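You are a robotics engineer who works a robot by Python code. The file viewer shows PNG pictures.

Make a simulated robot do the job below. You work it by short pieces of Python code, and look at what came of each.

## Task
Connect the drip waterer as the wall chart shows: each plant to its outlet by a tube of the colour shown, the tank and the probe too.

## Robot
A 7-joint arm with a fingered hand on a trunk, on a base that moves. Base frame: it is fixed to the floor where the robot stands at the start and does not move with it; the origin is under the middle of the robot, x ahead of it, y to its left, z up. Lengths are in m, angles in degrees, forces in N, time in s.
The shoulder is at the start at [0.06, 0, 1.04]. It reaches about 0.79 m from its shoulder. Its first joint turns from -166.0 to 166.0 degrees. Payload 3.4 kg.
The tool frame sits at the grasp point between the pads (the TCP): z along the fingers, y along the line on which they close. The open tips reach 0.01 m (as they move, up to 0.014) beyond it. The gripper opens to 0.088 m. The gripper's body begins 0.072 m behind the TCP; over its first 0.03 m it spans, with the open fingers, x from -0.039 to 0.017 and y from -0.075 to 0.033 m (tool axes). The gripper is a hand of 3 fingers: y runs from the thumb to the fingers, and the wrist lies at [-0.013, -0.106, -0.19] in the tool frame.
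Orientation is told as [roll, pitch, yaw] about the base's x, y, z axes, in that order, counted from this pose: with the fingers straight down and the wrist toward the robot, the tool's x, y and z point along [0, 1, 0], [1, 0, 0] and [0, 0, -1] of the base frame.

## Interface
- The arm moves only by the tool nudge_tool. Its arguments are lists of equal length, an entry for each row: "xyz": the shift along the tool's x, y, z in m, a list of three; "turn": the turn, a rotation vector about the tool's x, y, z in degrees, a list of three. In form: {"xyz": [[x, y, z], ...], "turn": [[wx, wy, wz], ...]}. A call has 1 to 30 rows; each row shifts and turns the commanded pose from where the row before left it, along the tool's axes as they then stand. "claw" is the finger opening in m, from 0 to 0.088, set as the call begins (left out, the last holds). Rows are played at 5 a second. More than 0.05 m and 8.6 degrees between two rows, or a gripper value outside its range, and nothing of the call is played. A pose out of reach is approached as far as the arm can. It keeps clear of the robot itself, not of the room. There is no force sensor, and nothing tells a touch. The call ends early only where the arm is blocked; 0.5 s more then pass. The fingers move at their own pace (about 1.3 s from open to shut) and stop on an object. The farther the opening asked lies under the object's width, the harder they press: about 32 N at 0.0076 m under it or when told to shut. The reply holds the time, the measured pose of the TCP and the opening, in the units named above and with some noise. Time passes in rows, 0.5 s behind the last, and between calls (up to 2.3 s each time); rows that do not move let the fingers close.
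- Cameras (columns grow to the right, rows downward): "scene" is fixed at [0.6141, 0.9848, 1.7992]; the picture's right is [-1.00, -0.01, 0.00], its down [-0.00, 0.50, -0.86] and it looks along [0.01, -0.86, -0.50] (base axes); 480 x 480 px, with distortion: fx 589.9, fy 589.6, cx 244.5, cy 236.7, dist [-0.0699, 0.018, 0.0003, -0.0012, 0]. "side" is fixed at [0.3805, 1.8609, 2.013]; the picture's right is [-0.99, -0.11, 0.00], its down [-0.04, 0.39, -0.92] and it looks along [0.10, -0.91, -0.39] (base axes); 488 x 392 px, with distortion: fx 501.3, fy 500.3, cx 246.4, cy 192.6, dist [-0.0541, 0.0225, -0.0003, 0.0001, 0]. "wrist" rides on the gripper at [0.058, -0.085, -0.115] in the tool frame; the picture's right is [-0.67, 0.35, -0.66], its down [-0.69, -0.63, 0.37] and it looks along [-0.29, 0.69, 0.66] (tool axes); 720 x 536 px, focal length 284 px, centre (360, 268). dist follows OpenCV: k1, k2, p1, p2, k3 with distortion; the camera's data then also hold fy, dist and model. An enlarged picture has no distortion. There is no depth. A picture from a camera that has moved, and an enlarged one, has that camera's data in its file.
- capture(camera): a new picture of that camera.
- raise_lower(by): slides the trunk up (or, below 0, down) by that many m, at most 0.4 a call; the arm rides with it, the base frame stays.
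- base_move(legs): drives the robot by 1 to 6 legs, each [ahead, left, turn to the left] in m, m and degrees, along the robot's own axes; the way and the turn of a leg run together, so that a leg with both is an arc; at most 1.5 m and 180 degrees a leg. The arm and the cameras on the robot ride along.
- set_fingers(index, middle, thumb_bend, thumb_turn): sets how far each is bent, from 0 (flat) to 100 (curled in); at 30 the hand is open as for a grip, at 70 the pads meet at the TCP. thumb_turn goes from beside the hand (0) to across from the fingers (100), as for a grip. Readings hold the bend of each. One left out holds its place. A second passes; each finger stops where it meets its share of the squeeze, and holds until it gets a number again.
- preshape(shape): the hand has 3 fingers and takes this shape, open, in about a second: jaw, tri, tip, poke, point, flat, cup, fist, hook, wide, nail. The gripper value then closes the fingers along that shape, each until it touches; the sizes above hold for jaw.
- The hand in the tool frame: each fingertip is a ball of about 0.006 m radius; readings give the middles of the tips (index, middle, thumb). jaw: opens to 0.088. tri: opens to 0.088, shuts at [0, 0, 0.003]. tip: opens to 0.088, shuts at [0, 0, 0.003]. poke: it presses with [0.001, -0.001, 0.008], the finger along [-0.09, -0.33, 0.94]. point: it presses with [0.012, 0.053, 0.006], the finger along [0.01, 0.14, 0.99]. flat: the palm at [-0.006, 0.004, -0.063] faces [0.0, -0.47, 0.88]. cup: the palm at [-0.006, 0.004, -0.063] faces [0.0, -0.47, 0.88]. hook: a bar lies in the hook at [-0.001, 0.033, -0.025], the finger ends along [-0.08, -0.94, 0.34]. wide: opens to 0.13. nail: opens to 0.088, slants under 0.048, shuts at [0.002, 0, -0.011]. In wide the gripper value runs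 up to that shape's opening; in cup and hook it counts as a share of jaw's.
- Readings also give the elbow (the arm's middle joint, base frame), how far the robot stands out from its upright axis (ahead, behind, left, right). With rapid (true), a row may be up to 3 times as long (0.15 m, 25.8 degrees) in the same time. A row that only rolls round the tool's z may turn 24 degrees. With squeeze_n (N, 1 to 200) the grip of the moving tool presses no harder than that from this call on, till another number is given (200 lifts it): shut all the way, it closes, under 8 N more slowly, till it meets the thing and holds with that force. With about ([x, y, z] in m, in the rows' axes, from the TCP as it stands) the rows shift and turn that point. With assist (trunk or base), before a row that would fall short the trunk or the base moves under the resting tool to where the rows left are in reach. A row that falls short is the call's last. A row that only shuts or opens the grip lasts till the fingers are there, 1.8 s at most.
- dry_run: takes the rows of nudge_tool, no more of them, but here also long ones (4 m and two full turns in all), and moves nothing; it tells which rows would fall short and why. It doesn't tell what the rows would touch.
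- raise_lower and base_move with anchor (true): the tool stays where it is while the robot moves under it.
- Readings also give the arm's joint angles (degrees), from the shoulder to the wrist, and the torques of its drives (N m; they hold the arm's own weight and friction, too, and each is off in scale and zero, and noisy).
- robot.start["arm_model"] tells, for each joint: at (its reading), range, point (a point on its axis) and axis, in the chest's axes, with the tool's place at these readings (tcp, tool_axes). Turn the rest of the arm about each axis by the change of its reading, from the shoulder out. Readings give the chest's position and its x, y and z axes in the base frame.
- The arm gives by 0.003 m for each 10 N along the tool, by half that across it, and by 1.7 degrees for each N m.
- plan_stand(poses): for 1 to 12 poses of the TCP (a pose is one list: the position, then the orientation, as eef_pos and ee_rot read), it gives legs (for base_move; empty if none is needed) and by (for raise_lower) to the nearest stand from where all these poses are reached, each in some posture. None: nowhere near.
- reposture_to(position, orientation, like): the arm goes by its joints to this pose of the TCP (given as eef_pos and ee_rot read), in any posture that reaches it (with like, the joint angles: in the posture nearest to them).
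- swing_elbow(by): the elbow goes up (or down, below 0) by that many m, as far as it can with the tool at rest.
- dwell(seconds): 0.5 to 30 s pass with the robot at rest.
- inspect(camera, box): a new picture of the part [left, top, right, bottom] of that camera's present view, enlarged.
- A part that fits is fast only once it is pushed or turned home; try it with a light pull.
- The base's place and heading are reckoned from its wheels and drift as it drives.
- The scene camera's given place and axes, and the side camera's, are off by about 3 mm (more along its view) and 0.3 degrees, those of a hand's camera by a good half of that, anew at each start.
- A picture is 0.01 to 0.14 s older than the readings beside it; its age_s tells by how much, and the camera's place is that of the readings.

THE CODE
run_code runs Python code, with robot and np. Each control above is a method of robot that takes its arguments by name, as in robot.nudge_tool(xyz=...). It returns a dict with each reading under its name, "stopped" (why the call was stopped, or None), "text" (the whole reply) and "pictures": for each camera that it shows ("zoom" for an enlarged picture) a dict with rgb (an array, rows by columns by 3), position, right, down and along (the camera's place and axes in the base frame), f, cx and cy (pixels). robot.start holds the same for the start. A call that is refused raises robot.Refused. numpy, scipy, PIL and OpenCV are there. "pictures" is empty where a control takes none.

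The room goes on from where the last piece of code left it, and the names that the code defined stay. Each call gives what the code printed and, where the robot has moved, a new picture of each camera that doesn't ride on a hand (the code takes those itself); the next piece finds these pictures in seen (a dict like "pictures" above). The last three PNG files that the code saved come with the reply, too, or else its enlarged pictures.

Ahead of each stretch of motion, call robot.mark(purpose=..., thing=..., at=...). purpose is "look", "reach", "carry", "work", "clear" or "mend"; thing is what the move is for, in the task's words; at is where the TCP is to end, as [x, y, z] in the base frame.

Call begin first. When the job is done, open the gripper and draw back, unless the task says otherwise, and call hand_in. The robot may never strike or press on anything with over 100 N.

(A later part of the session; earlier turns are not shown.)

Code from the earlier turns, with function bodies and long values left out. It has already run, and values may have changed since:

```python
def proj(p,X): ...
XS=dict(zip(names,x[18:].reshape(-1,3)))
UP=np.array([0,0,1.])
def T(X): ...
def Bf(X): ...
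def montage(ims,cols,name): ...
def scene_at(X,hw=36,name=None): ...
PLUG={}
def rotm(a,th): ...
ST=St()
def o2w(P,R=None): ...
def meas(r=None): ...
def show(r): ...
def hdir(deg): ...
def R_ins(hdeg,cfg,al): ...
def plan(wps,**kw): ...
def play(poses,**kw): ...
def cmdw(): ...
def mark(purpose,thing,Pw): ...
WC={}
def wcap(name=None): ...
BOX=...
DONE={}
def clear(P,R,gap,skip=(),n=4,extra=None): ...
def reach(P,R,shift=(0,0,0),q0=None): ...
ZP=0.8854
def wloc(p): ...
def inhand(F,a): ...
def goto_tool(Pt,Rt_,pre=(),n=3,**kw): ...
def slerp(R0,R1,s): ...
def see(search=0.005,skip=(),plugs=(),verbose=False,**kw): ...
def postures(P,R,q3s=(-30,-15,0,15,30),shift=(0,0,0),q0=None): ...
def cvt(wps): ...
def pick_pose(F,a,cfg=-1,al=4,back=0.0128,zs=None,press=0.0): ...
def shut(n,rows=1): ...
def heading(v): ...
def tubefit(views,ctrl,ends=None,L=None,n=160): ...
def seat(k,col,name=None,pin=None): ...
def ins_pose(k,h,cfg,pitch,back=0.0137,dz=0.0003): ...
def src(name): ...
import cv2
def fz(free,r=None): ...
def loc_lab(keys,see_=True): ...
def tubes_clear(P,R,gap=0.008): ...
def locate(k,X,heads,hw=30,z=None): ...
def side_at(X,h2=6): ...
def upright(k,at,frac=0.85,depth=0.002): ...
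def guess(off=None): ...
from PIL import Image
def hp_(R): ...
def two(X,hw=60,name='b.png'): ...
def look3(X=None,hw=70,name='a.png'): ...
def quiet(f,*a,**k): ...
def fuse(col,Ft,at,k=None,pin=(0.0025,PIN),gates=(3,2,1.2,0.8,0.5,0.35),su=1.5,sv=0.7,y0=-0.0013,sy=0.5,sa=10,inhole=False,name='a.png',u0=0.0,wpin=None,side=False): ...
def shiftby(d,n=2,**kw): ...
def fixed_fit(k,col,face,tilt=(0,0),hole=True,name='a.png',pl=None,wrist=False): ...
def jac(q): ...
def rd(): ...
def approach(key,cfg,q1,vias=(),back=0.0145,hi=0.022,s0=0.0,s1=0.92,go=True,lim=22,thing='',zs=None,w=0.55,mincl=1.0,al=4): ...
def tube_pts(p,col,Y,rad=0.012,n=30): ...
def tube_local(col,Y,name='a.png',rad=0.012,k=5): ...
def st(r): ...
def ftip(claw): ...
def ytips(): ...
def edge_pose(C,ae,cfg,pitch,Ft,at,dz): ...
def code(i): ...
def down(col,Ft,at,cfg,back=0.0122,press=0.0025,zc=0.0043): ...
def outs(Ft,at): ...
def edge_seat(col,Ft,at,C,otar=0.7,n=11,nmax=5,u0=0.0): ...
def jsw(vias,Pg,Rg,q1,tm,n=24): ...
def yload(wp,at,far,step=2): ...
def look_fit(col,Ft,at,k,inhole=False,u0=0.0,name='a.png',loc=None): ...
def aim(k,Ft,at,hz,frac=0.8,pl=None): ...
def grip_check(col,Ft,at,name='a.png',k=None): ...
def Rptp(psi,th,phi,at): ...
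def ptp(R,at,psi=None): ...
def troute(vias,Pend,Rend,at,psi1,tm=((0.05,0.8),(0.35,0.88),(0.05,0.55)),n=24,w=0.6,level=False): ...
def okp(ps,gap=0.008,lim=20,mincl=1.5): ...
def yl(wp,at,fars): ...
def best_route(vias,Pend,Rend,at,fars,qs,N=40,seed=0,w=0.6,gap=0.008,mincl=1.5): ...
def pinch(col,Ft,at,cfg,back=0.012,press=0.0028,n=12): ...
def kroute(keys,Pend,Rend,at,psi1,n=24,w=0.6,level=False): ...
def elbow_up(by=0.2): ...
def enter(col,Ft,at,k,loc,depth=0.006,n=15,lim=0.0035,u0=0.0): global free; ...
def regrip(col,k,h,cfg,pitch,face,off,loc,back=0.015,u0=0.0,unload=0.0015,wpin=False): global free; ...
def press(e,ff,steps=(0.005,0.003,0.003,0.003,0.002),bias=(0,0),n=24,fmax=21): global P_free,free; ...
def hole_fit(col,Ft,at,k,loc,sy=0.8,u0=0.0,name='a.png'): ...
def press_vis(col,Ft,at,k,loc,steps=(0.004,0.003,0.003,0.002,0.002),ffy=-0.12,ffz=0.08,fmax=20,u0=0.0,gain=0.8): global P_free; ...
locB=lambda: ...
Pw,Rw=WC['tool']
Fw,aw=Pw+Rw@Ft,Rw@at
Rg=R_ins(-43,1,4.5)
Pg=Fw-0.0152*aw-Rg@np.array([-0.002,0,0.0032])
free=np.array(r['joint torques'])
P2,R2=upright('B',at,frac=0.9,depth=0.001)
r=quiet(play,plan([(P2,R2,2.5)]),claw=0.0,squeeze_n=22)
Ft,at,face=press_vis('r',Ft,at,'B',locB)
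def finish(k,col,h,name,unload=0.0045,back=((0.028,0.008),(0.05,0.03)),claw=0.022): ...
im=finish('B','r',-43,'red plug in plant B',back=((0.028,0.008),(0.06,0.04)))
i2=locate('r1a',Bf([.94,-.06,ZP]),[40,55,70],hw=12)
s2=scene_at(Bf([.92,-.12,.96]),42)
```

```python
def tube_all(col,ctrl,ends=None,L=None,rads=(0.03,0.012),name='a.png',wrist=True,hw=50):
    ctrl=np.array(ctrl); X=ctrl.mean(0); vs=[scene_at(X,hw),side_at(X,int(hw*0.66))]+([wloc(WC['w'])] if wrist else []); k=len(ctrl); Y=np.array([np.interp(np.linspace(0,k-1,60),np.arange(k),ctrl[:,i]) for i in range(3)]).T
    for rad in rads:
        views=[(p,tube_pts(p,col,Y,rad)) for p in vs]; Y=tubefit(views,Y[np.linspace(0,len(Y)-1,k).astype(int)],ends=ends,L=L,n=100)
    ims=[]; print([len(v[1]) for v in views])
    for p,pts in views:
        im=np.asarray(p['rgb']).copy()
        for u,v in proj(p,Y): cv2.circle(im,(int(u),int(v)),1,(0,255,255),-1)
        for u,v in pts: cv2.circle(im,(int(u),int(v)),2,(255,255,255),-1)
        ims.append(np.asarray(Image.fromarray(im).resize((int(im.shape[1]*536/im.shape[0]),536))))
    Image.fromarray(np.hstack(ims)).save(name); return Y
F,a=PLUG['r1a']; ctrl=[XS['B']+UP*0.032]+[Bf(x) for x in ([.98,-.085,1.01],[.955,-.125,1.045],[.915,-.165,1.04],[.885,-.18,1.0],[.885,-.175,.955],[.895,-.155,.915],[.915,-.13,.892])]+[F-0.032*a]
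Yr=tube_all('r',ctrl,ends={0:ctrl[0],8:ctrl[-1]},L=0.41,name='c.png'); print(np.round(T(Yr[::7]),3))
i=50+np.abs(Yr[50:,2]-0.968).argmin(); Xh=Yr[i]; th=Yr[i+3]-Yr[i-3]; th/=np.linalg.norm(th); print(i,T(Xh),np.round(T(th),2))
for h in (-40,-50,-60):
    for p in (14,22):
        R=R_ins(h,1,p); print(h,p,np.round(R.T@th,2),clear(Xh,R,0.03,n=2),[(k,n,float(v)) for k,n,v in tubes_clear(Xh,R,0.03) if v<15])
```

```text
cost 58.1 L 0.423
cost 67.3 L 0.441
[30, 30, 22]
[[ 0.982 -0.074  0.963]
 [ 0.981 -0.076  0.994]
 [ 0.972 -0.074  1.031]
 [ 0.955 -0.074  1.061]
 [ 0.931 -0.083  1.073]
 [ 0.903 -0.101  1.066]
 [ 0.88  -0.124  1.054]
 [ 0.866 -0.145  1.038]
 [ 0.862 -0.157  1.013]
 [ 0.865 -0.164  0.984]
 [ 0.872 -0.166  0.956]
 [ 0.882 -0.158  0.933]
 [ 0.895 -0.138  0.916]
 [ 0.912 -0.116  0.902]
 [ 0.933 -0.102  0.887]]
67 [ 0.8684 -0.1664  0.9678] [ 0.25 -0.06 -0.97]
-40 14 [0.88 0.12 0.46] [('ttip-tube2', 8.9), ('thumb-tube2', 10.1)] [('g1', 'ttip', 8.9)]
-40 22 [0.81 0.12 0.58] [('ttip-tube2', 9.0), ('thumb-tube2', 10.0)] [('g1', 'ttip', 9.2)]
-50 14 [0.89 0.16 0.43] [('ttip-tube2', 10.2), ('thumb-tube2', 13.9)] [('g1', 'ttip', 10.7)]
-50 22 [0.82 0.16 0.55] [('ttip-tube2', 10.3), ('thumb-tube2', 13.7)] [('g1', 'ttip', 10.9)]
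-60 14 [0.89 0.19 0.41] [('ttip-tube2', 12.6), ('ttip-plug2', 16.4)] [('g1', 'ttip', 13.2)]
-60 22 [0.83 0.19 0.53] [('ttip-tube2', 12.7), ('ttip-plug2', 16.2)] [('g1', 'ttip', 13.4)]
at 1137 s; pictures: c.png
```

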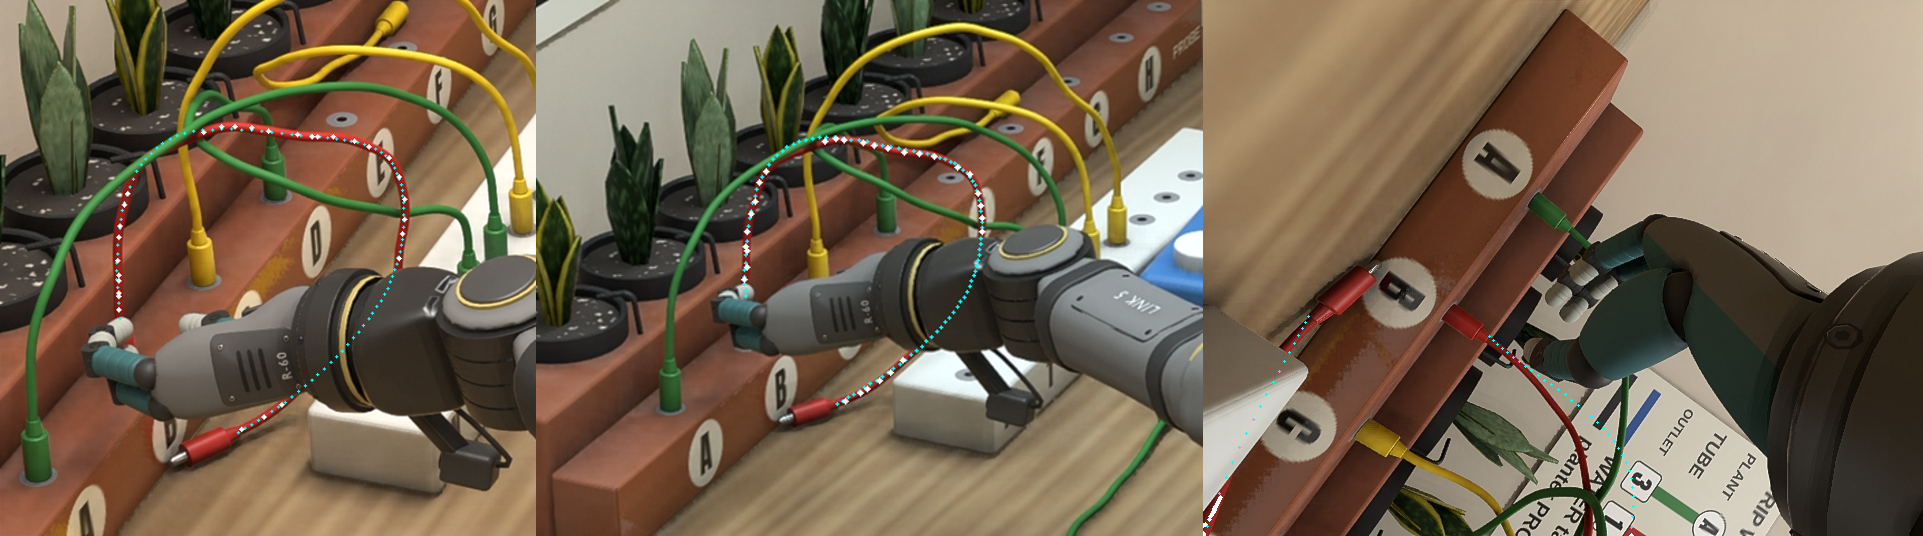

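```python
i=50+np.abs(Yr[50:,2]-0.962).argmin(); Xh=Yr[i]; Rh=R_ins(-50,1,10); Pa=Xh-Rh[:,2]*0.03+UP*0.004; Pw,Rw=WC['tool']
ps=plan(cvt([(Bf([.885,-.05,.985]),slerp(Rw,Rh,0.4),3),(Bf([.845,-.11,.975]),Rh,3),(Pa,Rh,2)])); 
if okp(ps,0.026):
    mark('reach','red tube, to draw its plug away from the planter',Xh); r=quiet(play,ps,claw=0.026,squeeze_n=20); quiet(guess); Pw,Rw=WC['tool']
    Yl=tube_local('r',Yr[56:84],name='c.png',k=5,rad=0.018); L=(Yl-Pw)@Rw; print(np.round(L[::6]*1000,1)); print(np.round(T(Yl[::6]),4)); j=np.abs(L[:,0]+0.002).argmin(); print('tube in hand',np.round(L[j]*1000,1))
```

```text
qcost (np.float64(5.308825961226887), np.float64(95.42045549239079), np.float64(30.8), 5.1656637426865646e-05, [-50, 89, -85, 109, -6, -46, 6])
sim (10, [('mid-tubeA', 28.7), ('ttip-tube2', 32.5), ('ttip-plug2', 35.1), ('thumb-tube2', 37.7), ('index-tubeA', 38.5)], [-50, 89, -85, 109, -6, -46, 6], 0.0001)
tubes {'g3': ('mid', 21.7), 'y2': ('ttip', 114.5), 'y1': ('mid', 104.3), 'g1': ('ttip', 33.5)}
[30, 30, 30]
cost 10.6 L 0.123
[[-55.1   4.3   1.6]
 [-45.2  -0.1   5.4]
 [-35.1  -1.4   8.9]
 [-24.8  -0.9  12.4]
 [-14.4   0.5  16.3]
 [ -3.8   1.6  21.2]
 [  6.9   1.9  27.1]
 [ 17.6   3.2  33. ]
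 [ 27.9   7.8  37.7]
 [ 37.8  17.7  40.1]]
[[ 0.8613 -0.1484  1.0244]
 [ 0.8592 -0.1527  1.014 ]
 [ 0.8592 -0.1548  1.0034]
 [ 0.8607 -0.1557  0.9927]
 [ 0.8631 -0.1564  0.9817]
 [ 0.8658 -0.1579  0.9704]
 [ 0.8686 -0.1607  0.9588]
 [ 0.8721 -0.1628  0.9473]
 [ 0.8774 -0.162   0.9363]
 [ 0.8854 -0.156   0.9261]]
tube in hand [-2.   1.6 22.2]
at 1140 s; pictures: scene, side, c.png
```

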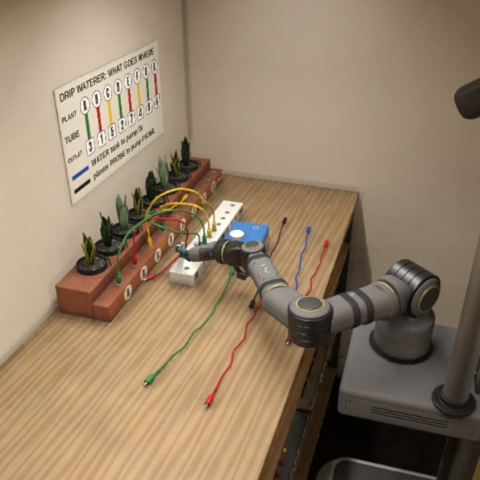

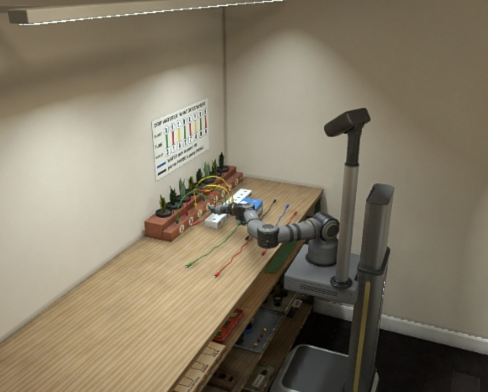

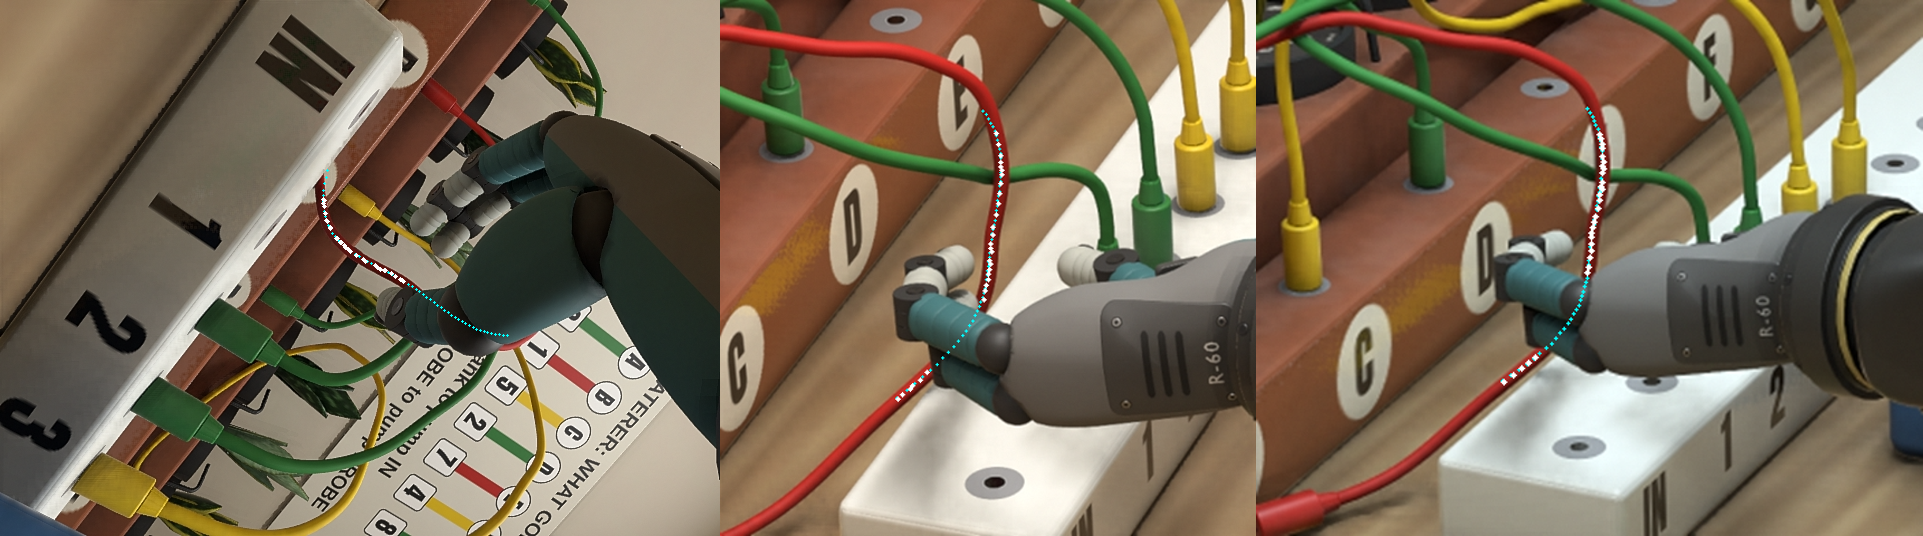

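```python
Xh=Yl[j]; Rh=R_ins(-50,1,4); Ph=Xh-Rh@np.array([-0.002,-0.001,0.0008]); print(clear(Ph,Rh,0.026,n=3))
r=quiet(goto_tool,Ph,Rh,n=3); r=quiet(shut,8,2); print(r['fingertips'],r['finger_gap']); quiet(guess); look3(name='c.png')
mark('mend','red tube for outlet 1',Bf([.825,-.09,1.0])); R1=R_ins(-40,1,4)
ps=plan(cvt([(Bf([.853,-.14,.985]),Rh,3),(Bf([.825,-.09,.997]),R1,4)]))
if okp(ps,0.004): r=quiet(play,ps); quiet(guess); two(Bf([.87,-.06,.94]),45); wcap('a.png')
```

```text
[('ttip-tube2', 20.6), ('cam-table', 21.5), ('ttip-plug2', 22.3)]
[[0.0049, 0.0039, 0.0042], [-0.0093, 0.0031, 0.0049], [-0.0002, -0.0096, 0.0042]] 0.0
qcost (np.float64(2.964657244888194), np.float64(52.28892280309913), np.float64(45.1), 2.7696363639383613e-05, [-59, 93, -88, 120, 0, -58, 3])
sim (9, [('cam-table', 25.3), ('thumb-tube2', 28.4), ('ttip-tube2', 28.5), ('ttip-plug2', 30.6), ('index-pump', 55.9)], [-59, 93, -88, 120, 0, -58, 3], 0.0)
tubes {'g3': ('mtip', 70.9), 'y2': ('ttip', 107.2), 'y1': ('mid', 93.7), 'g1': ('ttip', 24.1)}
at 1146 s; pictures: scene, side, c.png, b.png, a.png
```

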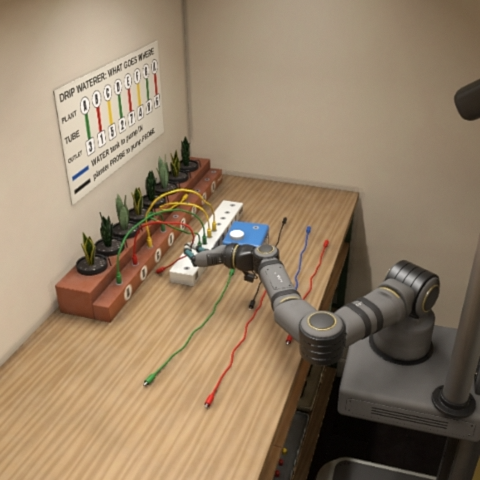

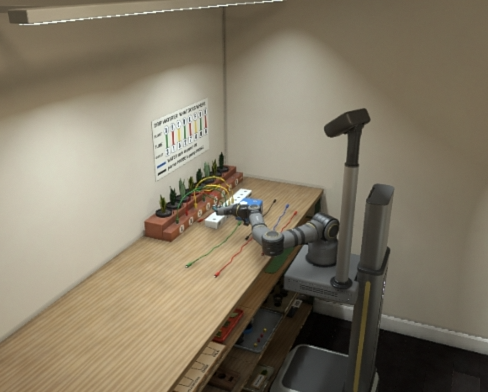

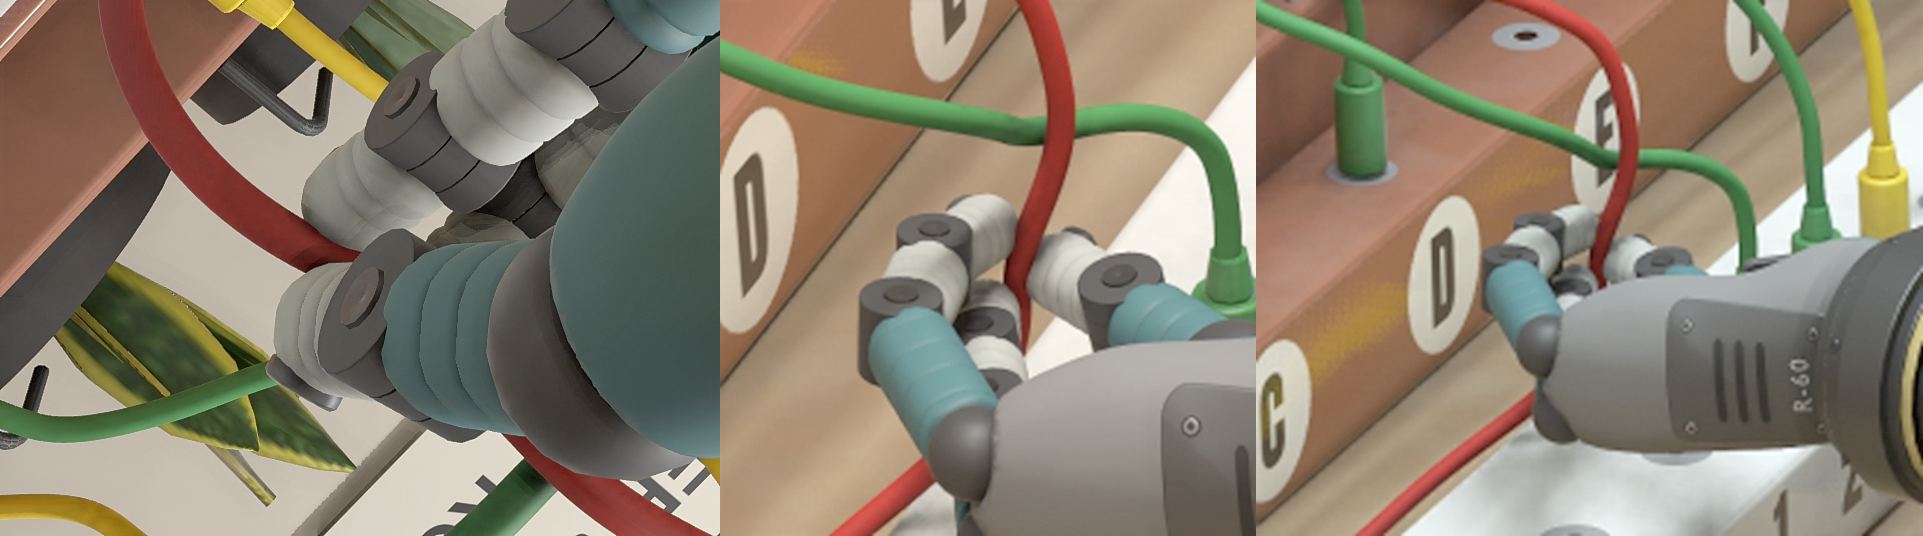

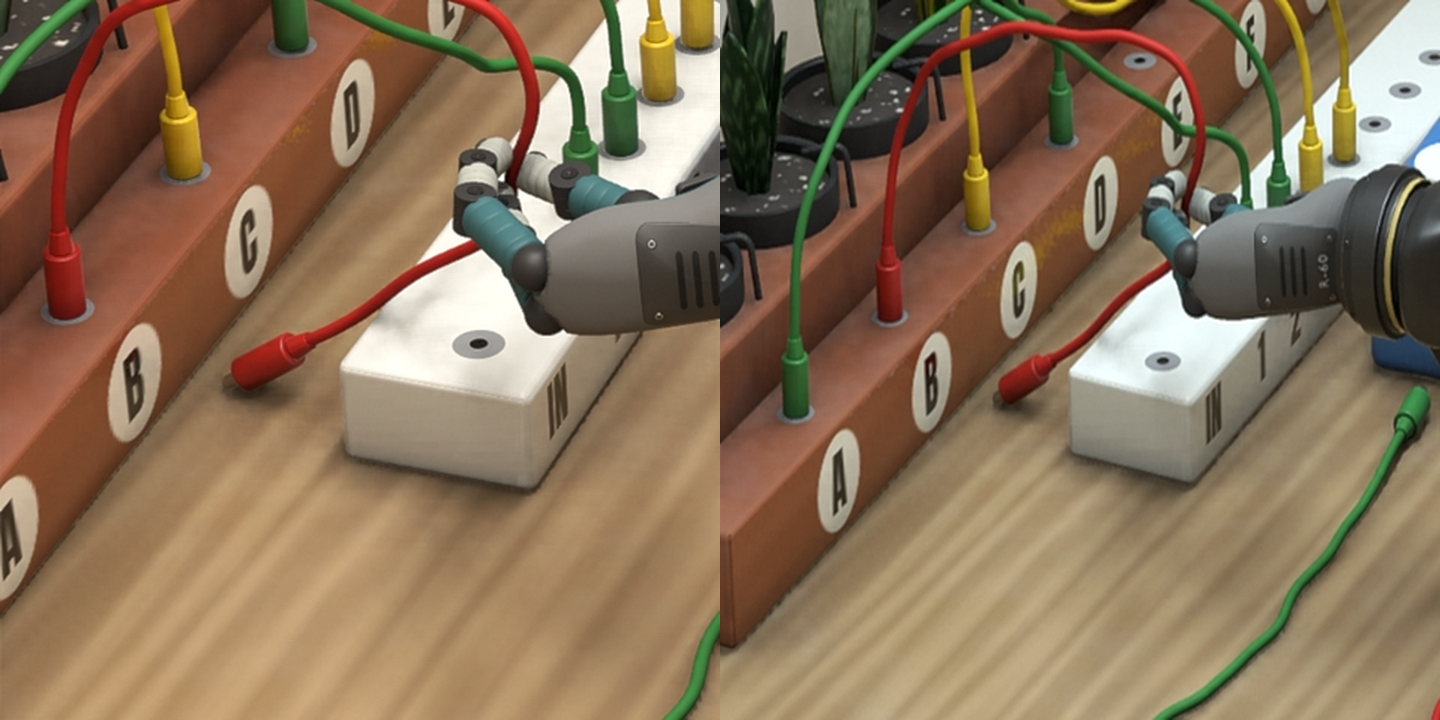

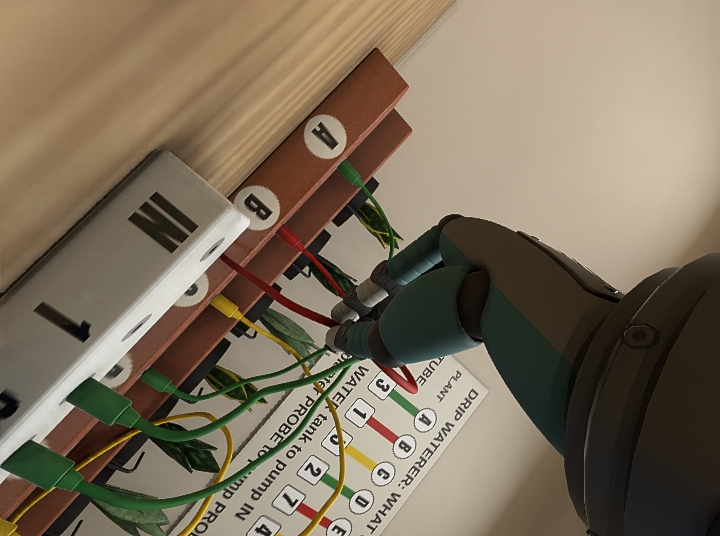

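```python
R2=R_ins(-22,1,6); R3=R_ins(-15,1,8)
ps=plan(cvt([(Bf([.815,-.085,1.035]),R1,3),(Bf([.815,-.025,1.04]),R2,4),(Bf([.825,-.015,1.0]),R3,3),(Bf([.835,-.01,.975]),R3,2.5)]))
if okp(ps,0.004): r=quiet(play,ps); quiet(guess); two(Bf([.87,-.02,.94]),45); wcap('a.png')
```

```text
qcost (np.float64(4.826255081751384), np.float64(97.61755655065203), np.float64(57.8), 6.223618455655959e-05, [-54, 90, -85, 115, -4, -83, 1])
sim (14, [('cam-table', 40.3), ('thumb-pump', 68.9), ('index-pump', 72.4), ('itip-pump', 73.0), ('ttip-pump', 73.8)], [-54, 90, -85, 115, -4, -83, 1], 0.0001)
tubes {'g3': ('mtip', 99.1), 'y2': ('ttip', 166.3), 'y1': ('mtip', 126.1), 'g1': ('ttip', 97.4)}
at 1149 s; pictures: scene, side, b.png, a.png
```

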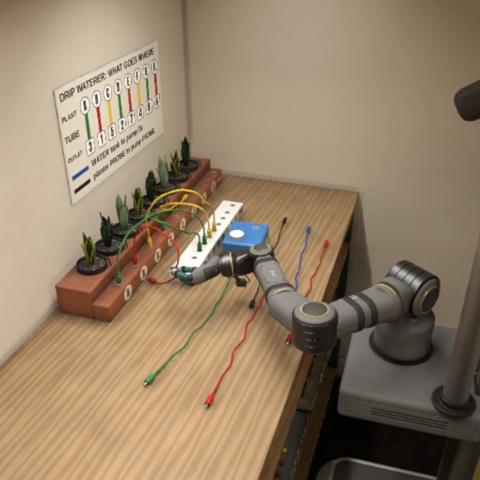

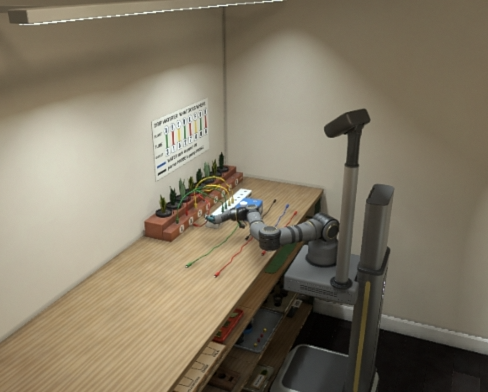

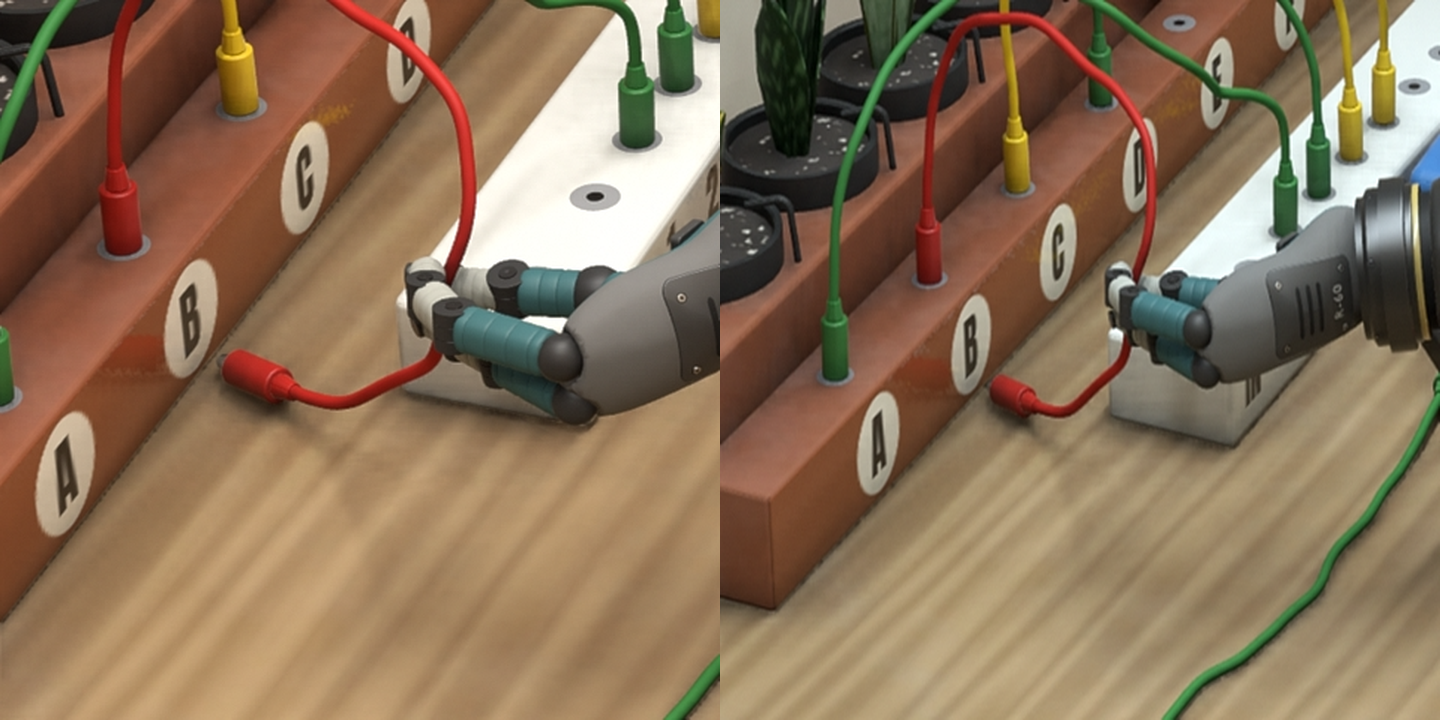

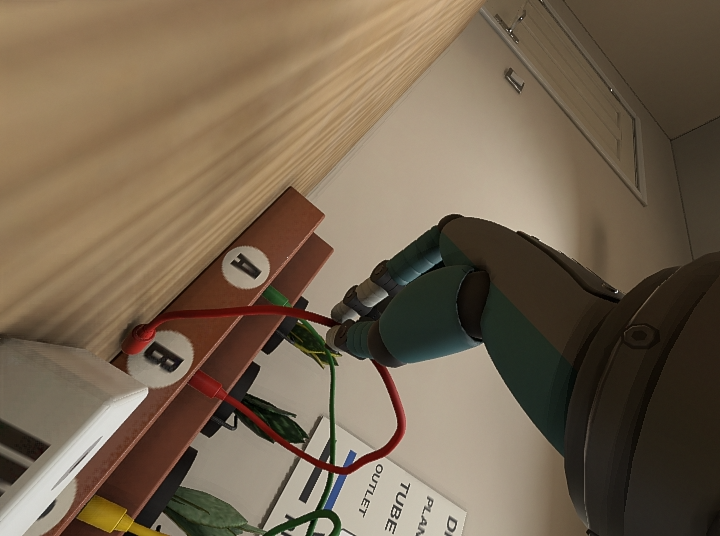

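```python
R4=R_ins(-40,1,12)
ps=plan(cvt([(Bf([.805,.04,.975]),slerp(R3,R4,0.5),3),(Bf([.785,.085,.962]),R4,3)]))
if okp(ps,0.004): r=quiet(play,ps); quiet(guess); two(Bf([.87,0.0,.94]),45); wcap('a.png')
```

```text
qcost (np.float64(8.57612895670215), np.float64(116.5370390804944), np.float64(30.02567694504711), 1.150654001729914e-05, [-91, 85, -83, 124, -5, -30, 7])
sim (8, [('cam-table', 36.4), ('thumb-pump', 73.8), ('ttip-pump', 78.6), ('palm-table', 81.5), ('mtip-table', 86.1)], [-91, 85, -83, 124, -5, -30, 7], 0.0)
tubes {'g3': ('mtip', 132.8), 'y2': ('thumb', 244.6), 'y1': ('ttip', 190.5), 'g1': ('thumb', 171.0)}
at 1152 s; pictures: scene, side, b.png, a.png
```

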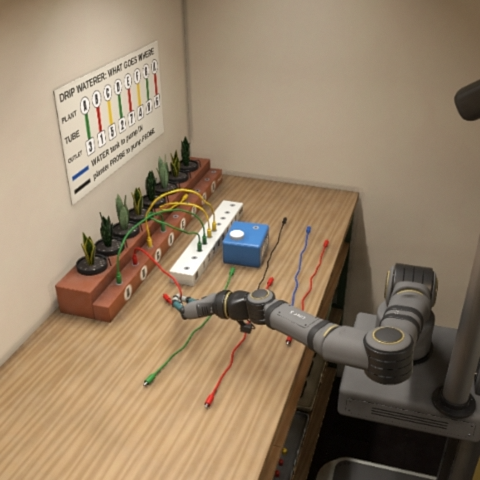

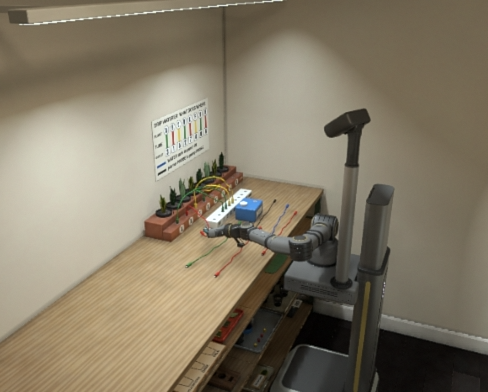

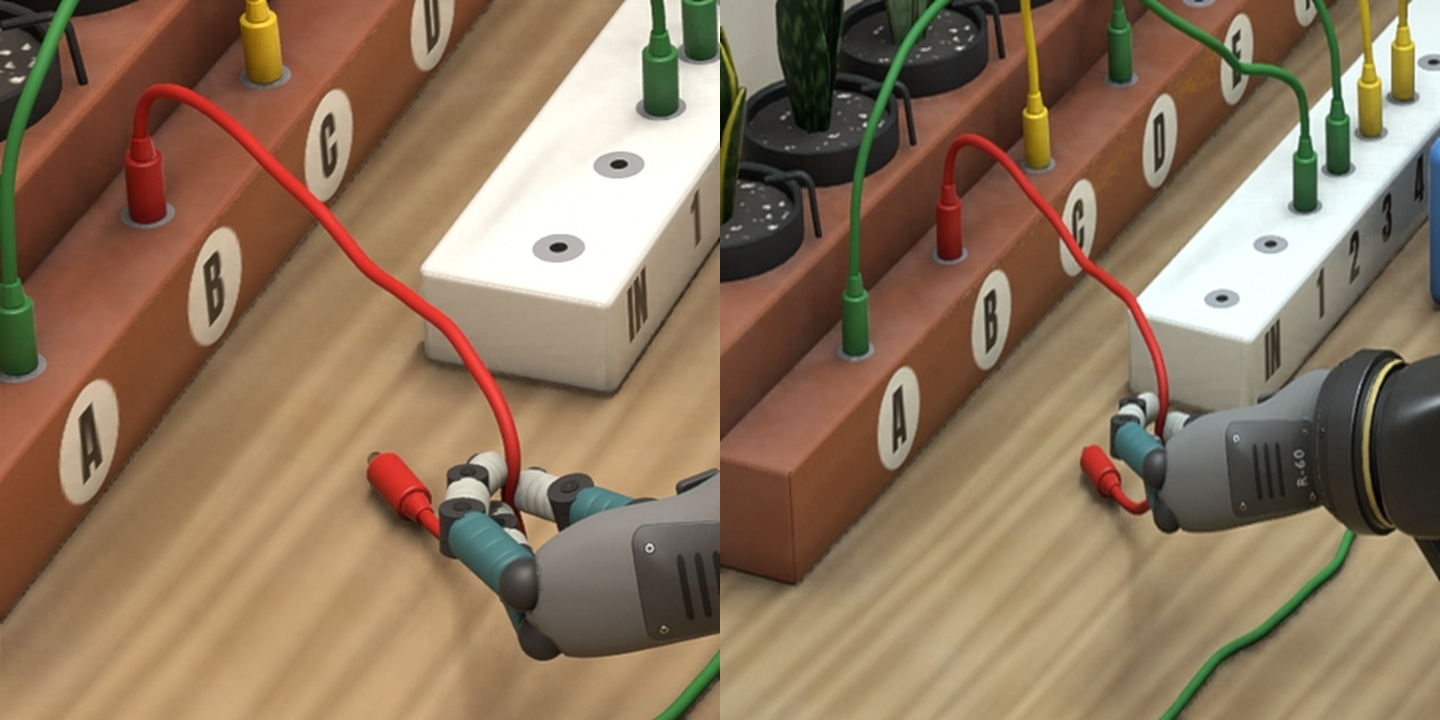

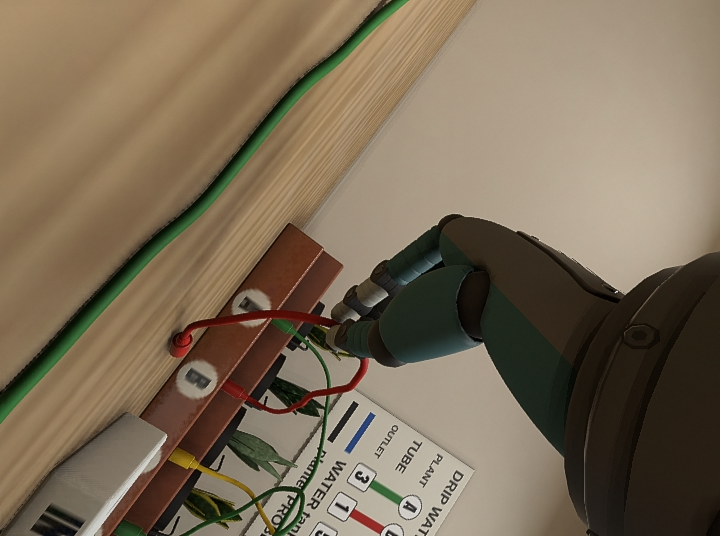

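```python
Pc,Rc=cmdw(); mark('clear','red tube',Pc+UP*0.03-hdir(-40)*0.04)
r=quiet(play,plan([(Pc+Bf([0.008,-0.008,0.006]),Rc,2)])); Pc,Rc=cmdw()
r=quiet(play,plan([(Pc,Rc,3),(Pc-hdir(-40)*0.035+UP*0.01,Rc,3)]),claw=0.03,squeeze_n=20); quiet(guess)
two(Bf([.88,0.0,.94]),48); wcap('c.png'); montage([locate('r1a',Bf([.86,.0,ZP]),[-60,-45,-30],hw=16)],1,'a.png')
```

```text
r1a [ 0.8624 -0.0324  0.8855] yaw -92.4 pitch 0.3 [129] 5.0
at 1156 s; pictures: scene, side, b.png, c.png, a.png
```

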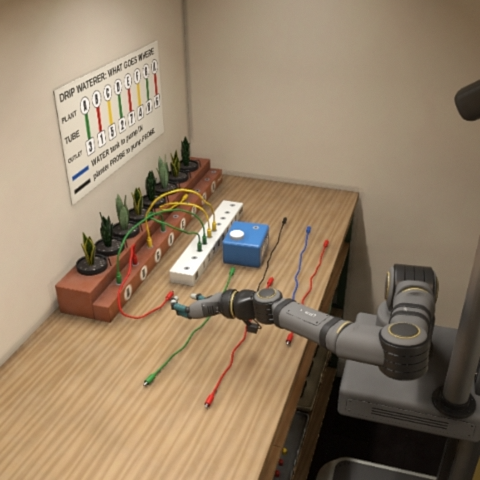

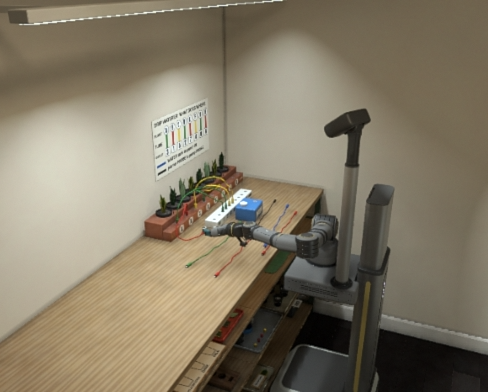

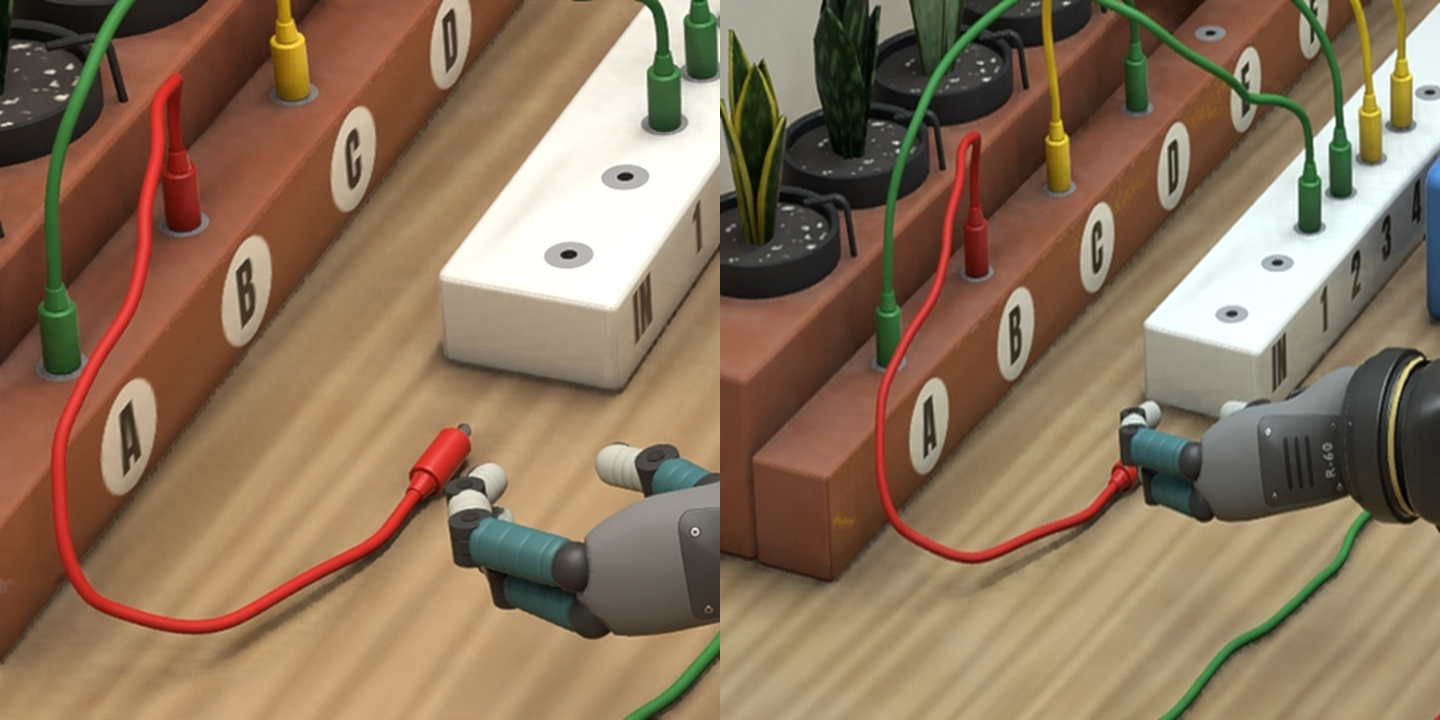

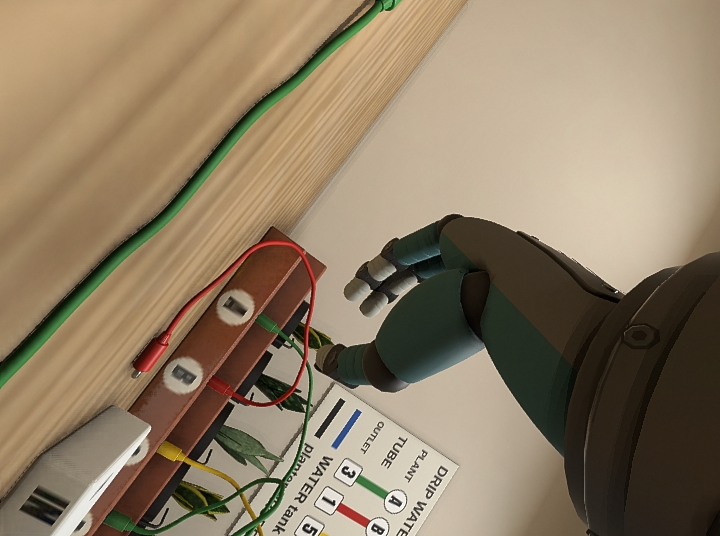

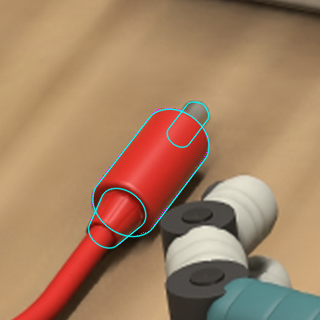

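```python
for h in (-25,-12,0):
    for p in (3,7):
        P,R=ins_pose('1',h,-1,p); print(h,p,reach(P,R)[0],[np.round(q).astype(int).tolist() for q in postures(P,R,q3s=(0,))[:2]],clear(P,R,0.008,n=3),[(k,n,float(v)) for k,n,v in tubes_clear(P,R,0.008) if v<25])
F,a=PLUG['r1a']; Pk,Rk=pick_pose(F,a,cfg=-1,al=2,back=0.012); qs=postures(Pk+UP*0.022,Rk,q3s=(0,-30),q0=ST.last['joint angles']); print([np.round(q) for q in qs],ST.last['joint angles'])
q1=[q for q in qs if abs(q[4])<90][0]
r=approach('r1a',-1,q1,vias=[(0.35,Bf([.78,.06,.99]))],back=0.012,al=2,thing='red plug for outlet 1',s0=0.05)
if r and WC['ne'][0]>60:
    Ft,at=inhand(*PLUG['r1a']); Ft,at,z,al_=pinch('r',Ft,at,-1,back=0.012)
```

```text
-25 3 0.456 [[-2, 55, 0, 89, 70, -73, 55], [-2, 55, 0, 89, -110, 73, -125]] [('mid-pump', -0.7), ('mtip-pump', 0.9), ('wrist-table', 8.1)] [('g1', 'index', 23.1)]
-25 7 0.453 [[-2, 53, 0, 90, 72, -70, 50], [-2, 53, 0, 90, -108, 70, -130]] [('mid-pump', 0.1), ('mtip-pump', 1.0), ('ttip-pump', 9.1)] [('g1', 'index', 22.5)]
-12 3 0.421 [[2, 50, 0, 100, 52, -67, 65], [2, 50, 0, 100, -128, 67, -115]] [('mid-pump', -1.0), ('mtip-pump', 0.9), ('mid-plug2', 7.0)] [('g1', 'index', 18.6)]
-12 7 0.418 [[2, 47, 0, 101, 54, -64, 61], [2, 47, 0, 101, -126, 64, -119]] [('mid-pump', 0.1), ('mtip-pump', 1.0), ('mid-plug2', 7.4)] [('g1', 'index', 17.9)]
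0 3 0.399 [[8, 47, 0, 106, 32, -64, 74], [8, 47, 0, 106, -148, 64, -106]] [('mid-pump', -1.4), ('mtip-pump', 0.9), ('mid-plug2', 2.7)] [('g1', 'index', 14.2)]
0 7 0.396 [[8, 44, 0, 107, 34, -60, 70], [8, 44, 0, 107, -146, 60, -110]] [('mid-pump', 0.1), ('mtip-pump', 1.0), ('mid-plug2', 3.0)] [('g1', 'index', 13.6)]
[array([-17.,  45., -30.,  76.,  35.,  30., -22.]), array([ 2., 41.,  0., 76., -4., 27.,  2.]), array([ -17.,   45.,  -30.,   76., -145.,  -30.,  158.])] [-96.7, 80.9, -85.0, 127.0, -7.1, -26.8, 5.4]
qcost (np.float64(11.49230734193349), np.float64(447.87255259458465), np.float64(1.3706125209654079), 8.067467216981909e-05, [1, 41, -2, 76, -2, 27, 1])
sim (22, [('mtip-table', 24.6), ('mid-table', 29.9), ('mid-pump', 41.6), ('mtip-pump', 43.4), ('cam-table', 53.7)], [1, 41, -2, 76, -2, 27, 1], 0.0001)
tubes {'g3': ('index', 80.9), 'y2': ('palm', 205.3), 'y1': ('palm', 133.4), 'g1': ('palm', 133.0)}
t 1160.7 stopped None TCP(dtz) [ 0.8644 -0.0193  0.9134] off cmd mm [0.4 1.5 0.4] deg [ 0.2 -0.3 -0.4] gap 0.021
  q [-0.2, 41.7, -3.2, 75.5, 0.0, 26.7, 0.2] tq [-0.07, -10.96, 0.11, -6.61, -0.02, -0.6, 0.1] elbow [ 0.472  -0.0018  1.2168] tips [[0.0049, 0.017, 0.004], [-0.0094, 0.0168, 0.0027], [-0.0001, -0.0186, 0.0031]] [59.0, 59.0, 60.0, 100.0]
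[ 0.862  -0.0314  0.8864] head -91.6 slope -2.6 [82, 112] 19.6 [0.07 0.19 0.17 0.73 0.62]
[-12.3  -0.   26.1] [-1.     0.019 -0.011]
down [ 0.8635 -0.0182  0.8901] [-0.8  1.6  1.9] None
  t 1166.5 z 6.4 al 4.6 ay -0.0 face x -15.1 out [1.5 5.1 4. ] n [51] gap 0.0076
at 1167 s; pictures: scene, side, a.png
```

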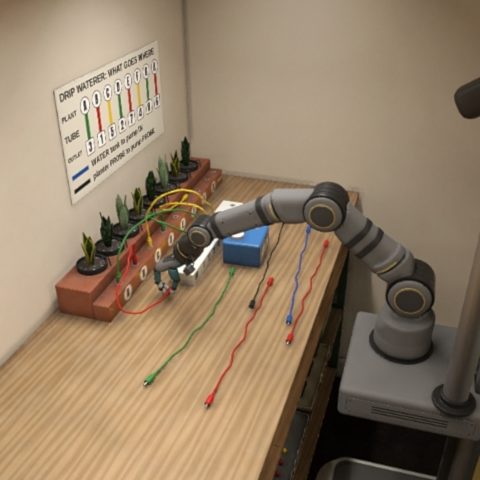

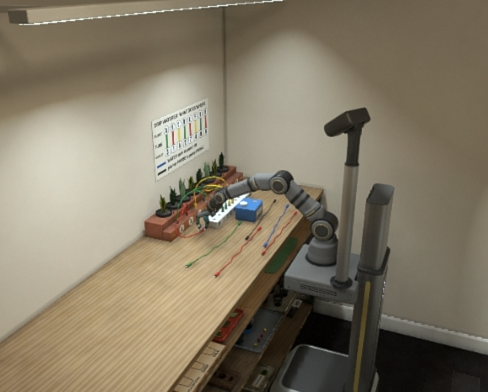

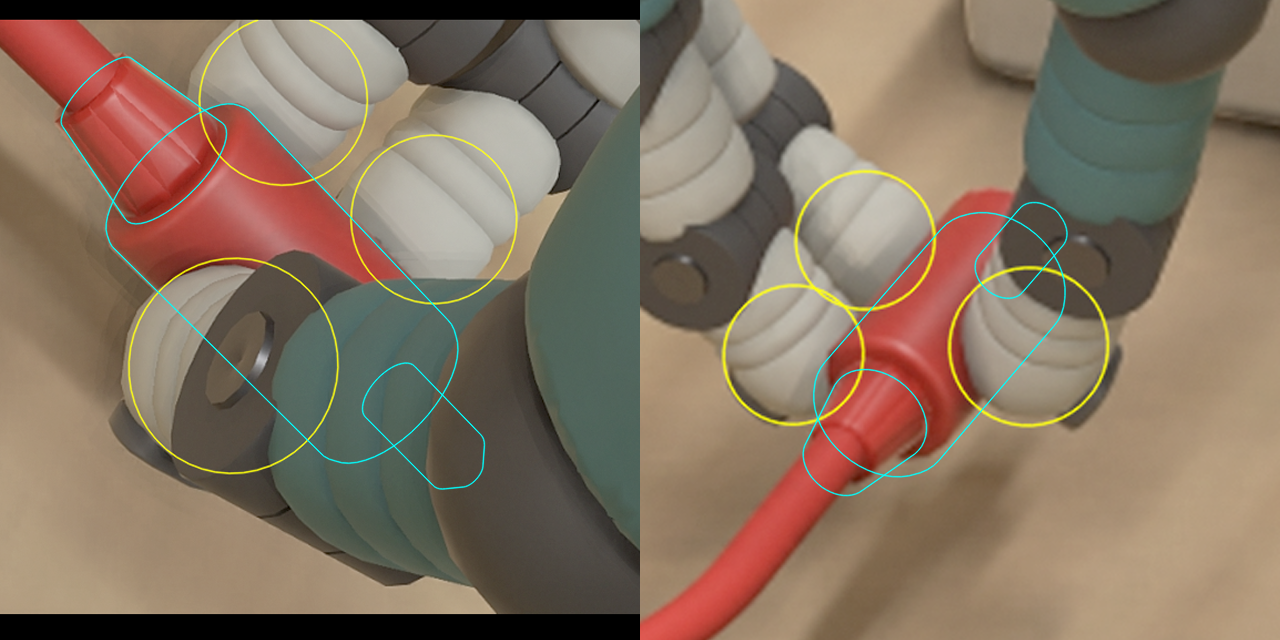

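```python
pu=XS['8']-XS['1']; pu[2]=0; pu/=np.linalg.norm(pu); print(heading(pu),BOX.get('pump') if isinstance(BOX,dict) else '')
Ce=Bf([.8245,-.122,.9265]); Pe,Re=edge_pose(Ce,pu,-1,84,Ft,at,0.005); Pw,Rw=WC['tool']
wp=[(Pw+UP*0.03+Bf([-.008,-.012,0]),Rw,2.5),(Pe+UP*0.01+Bf([.008,.04,0]),Re,2.5),(Pe,Re,2.5)]; ps=plan(cvt(wp))
if okp(ps):
    mark('carry','red plug for outlet 1',Pe); r=quiet(play,ps); Ft,at=edge_seat('r',Ft,at,Ce,otar=1.6); two(Bf([.87,-.05,.94]),48,'c.png')
```

```text
-90.73360131353654 (0.8195, 0.887, -0.521, -0.08, 0, 0.92)
qcost (np.float64(7.22274408703483), np.float64(131.3605645797844), np.float64(17.96385092173327), 6.897983292234595e-05, [29, 32, 17, 90, 12, 18, -28])
sim (9, [('ttip-pump', 8.5), ('mtip-pump', 10.5), ('itip-pump', 10.7), ('mid-pump', 16.3), ('thumb-pump', 20.8)], [29, 32, 17, 90, 12, 18, -28], 0.0001)
tubes {'g3': ('palm', 71.8), 'y2': ('palm', 120.8), 'y1': ('palm', 96.0), 'g1': ('mid', 52.3)}
  t 1168.8 z 6.67 al 3.5 ay 0.0 face x -15.3 out [1.9 5.3 4.3] n [47] gap 0.007
  to edge [ 1.6  0.2 -6.1] [50, 44]
  t 1171.9 z 6.37 al 1.0 ay 0.02 face x -15.2 out [1.9 3.5 3.7] n [52] gap 0.007
  t 1172.7 z 5.88 al 0.8 ay 0.01 face x -15.0 out [1.4 1.8 4.3] n [54] gap 0.0077
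  t 1173.4 z 5.63 al 0.9 ay 0.01 face x -15.1 out [1.1 2.7 4. ] n [55] gap 0.008
  t 1174.3 z 3.97 al 1.4 ay 0.02 face x -15.0 out [-0.6  1.1  2. ] n [75] gap 0.008
  pressed 0.0071 [ 0.8253 -0.1202  0.9305]
  t 1176.4 z 5.13 al 2.5 ay 0.0 face x -14.9 out [1.1 3.  2.9] n [54] gap 0.0076
  mean out 2.46
at 1176 s; pictures: scene, side, b.png, a.png, c.png
```

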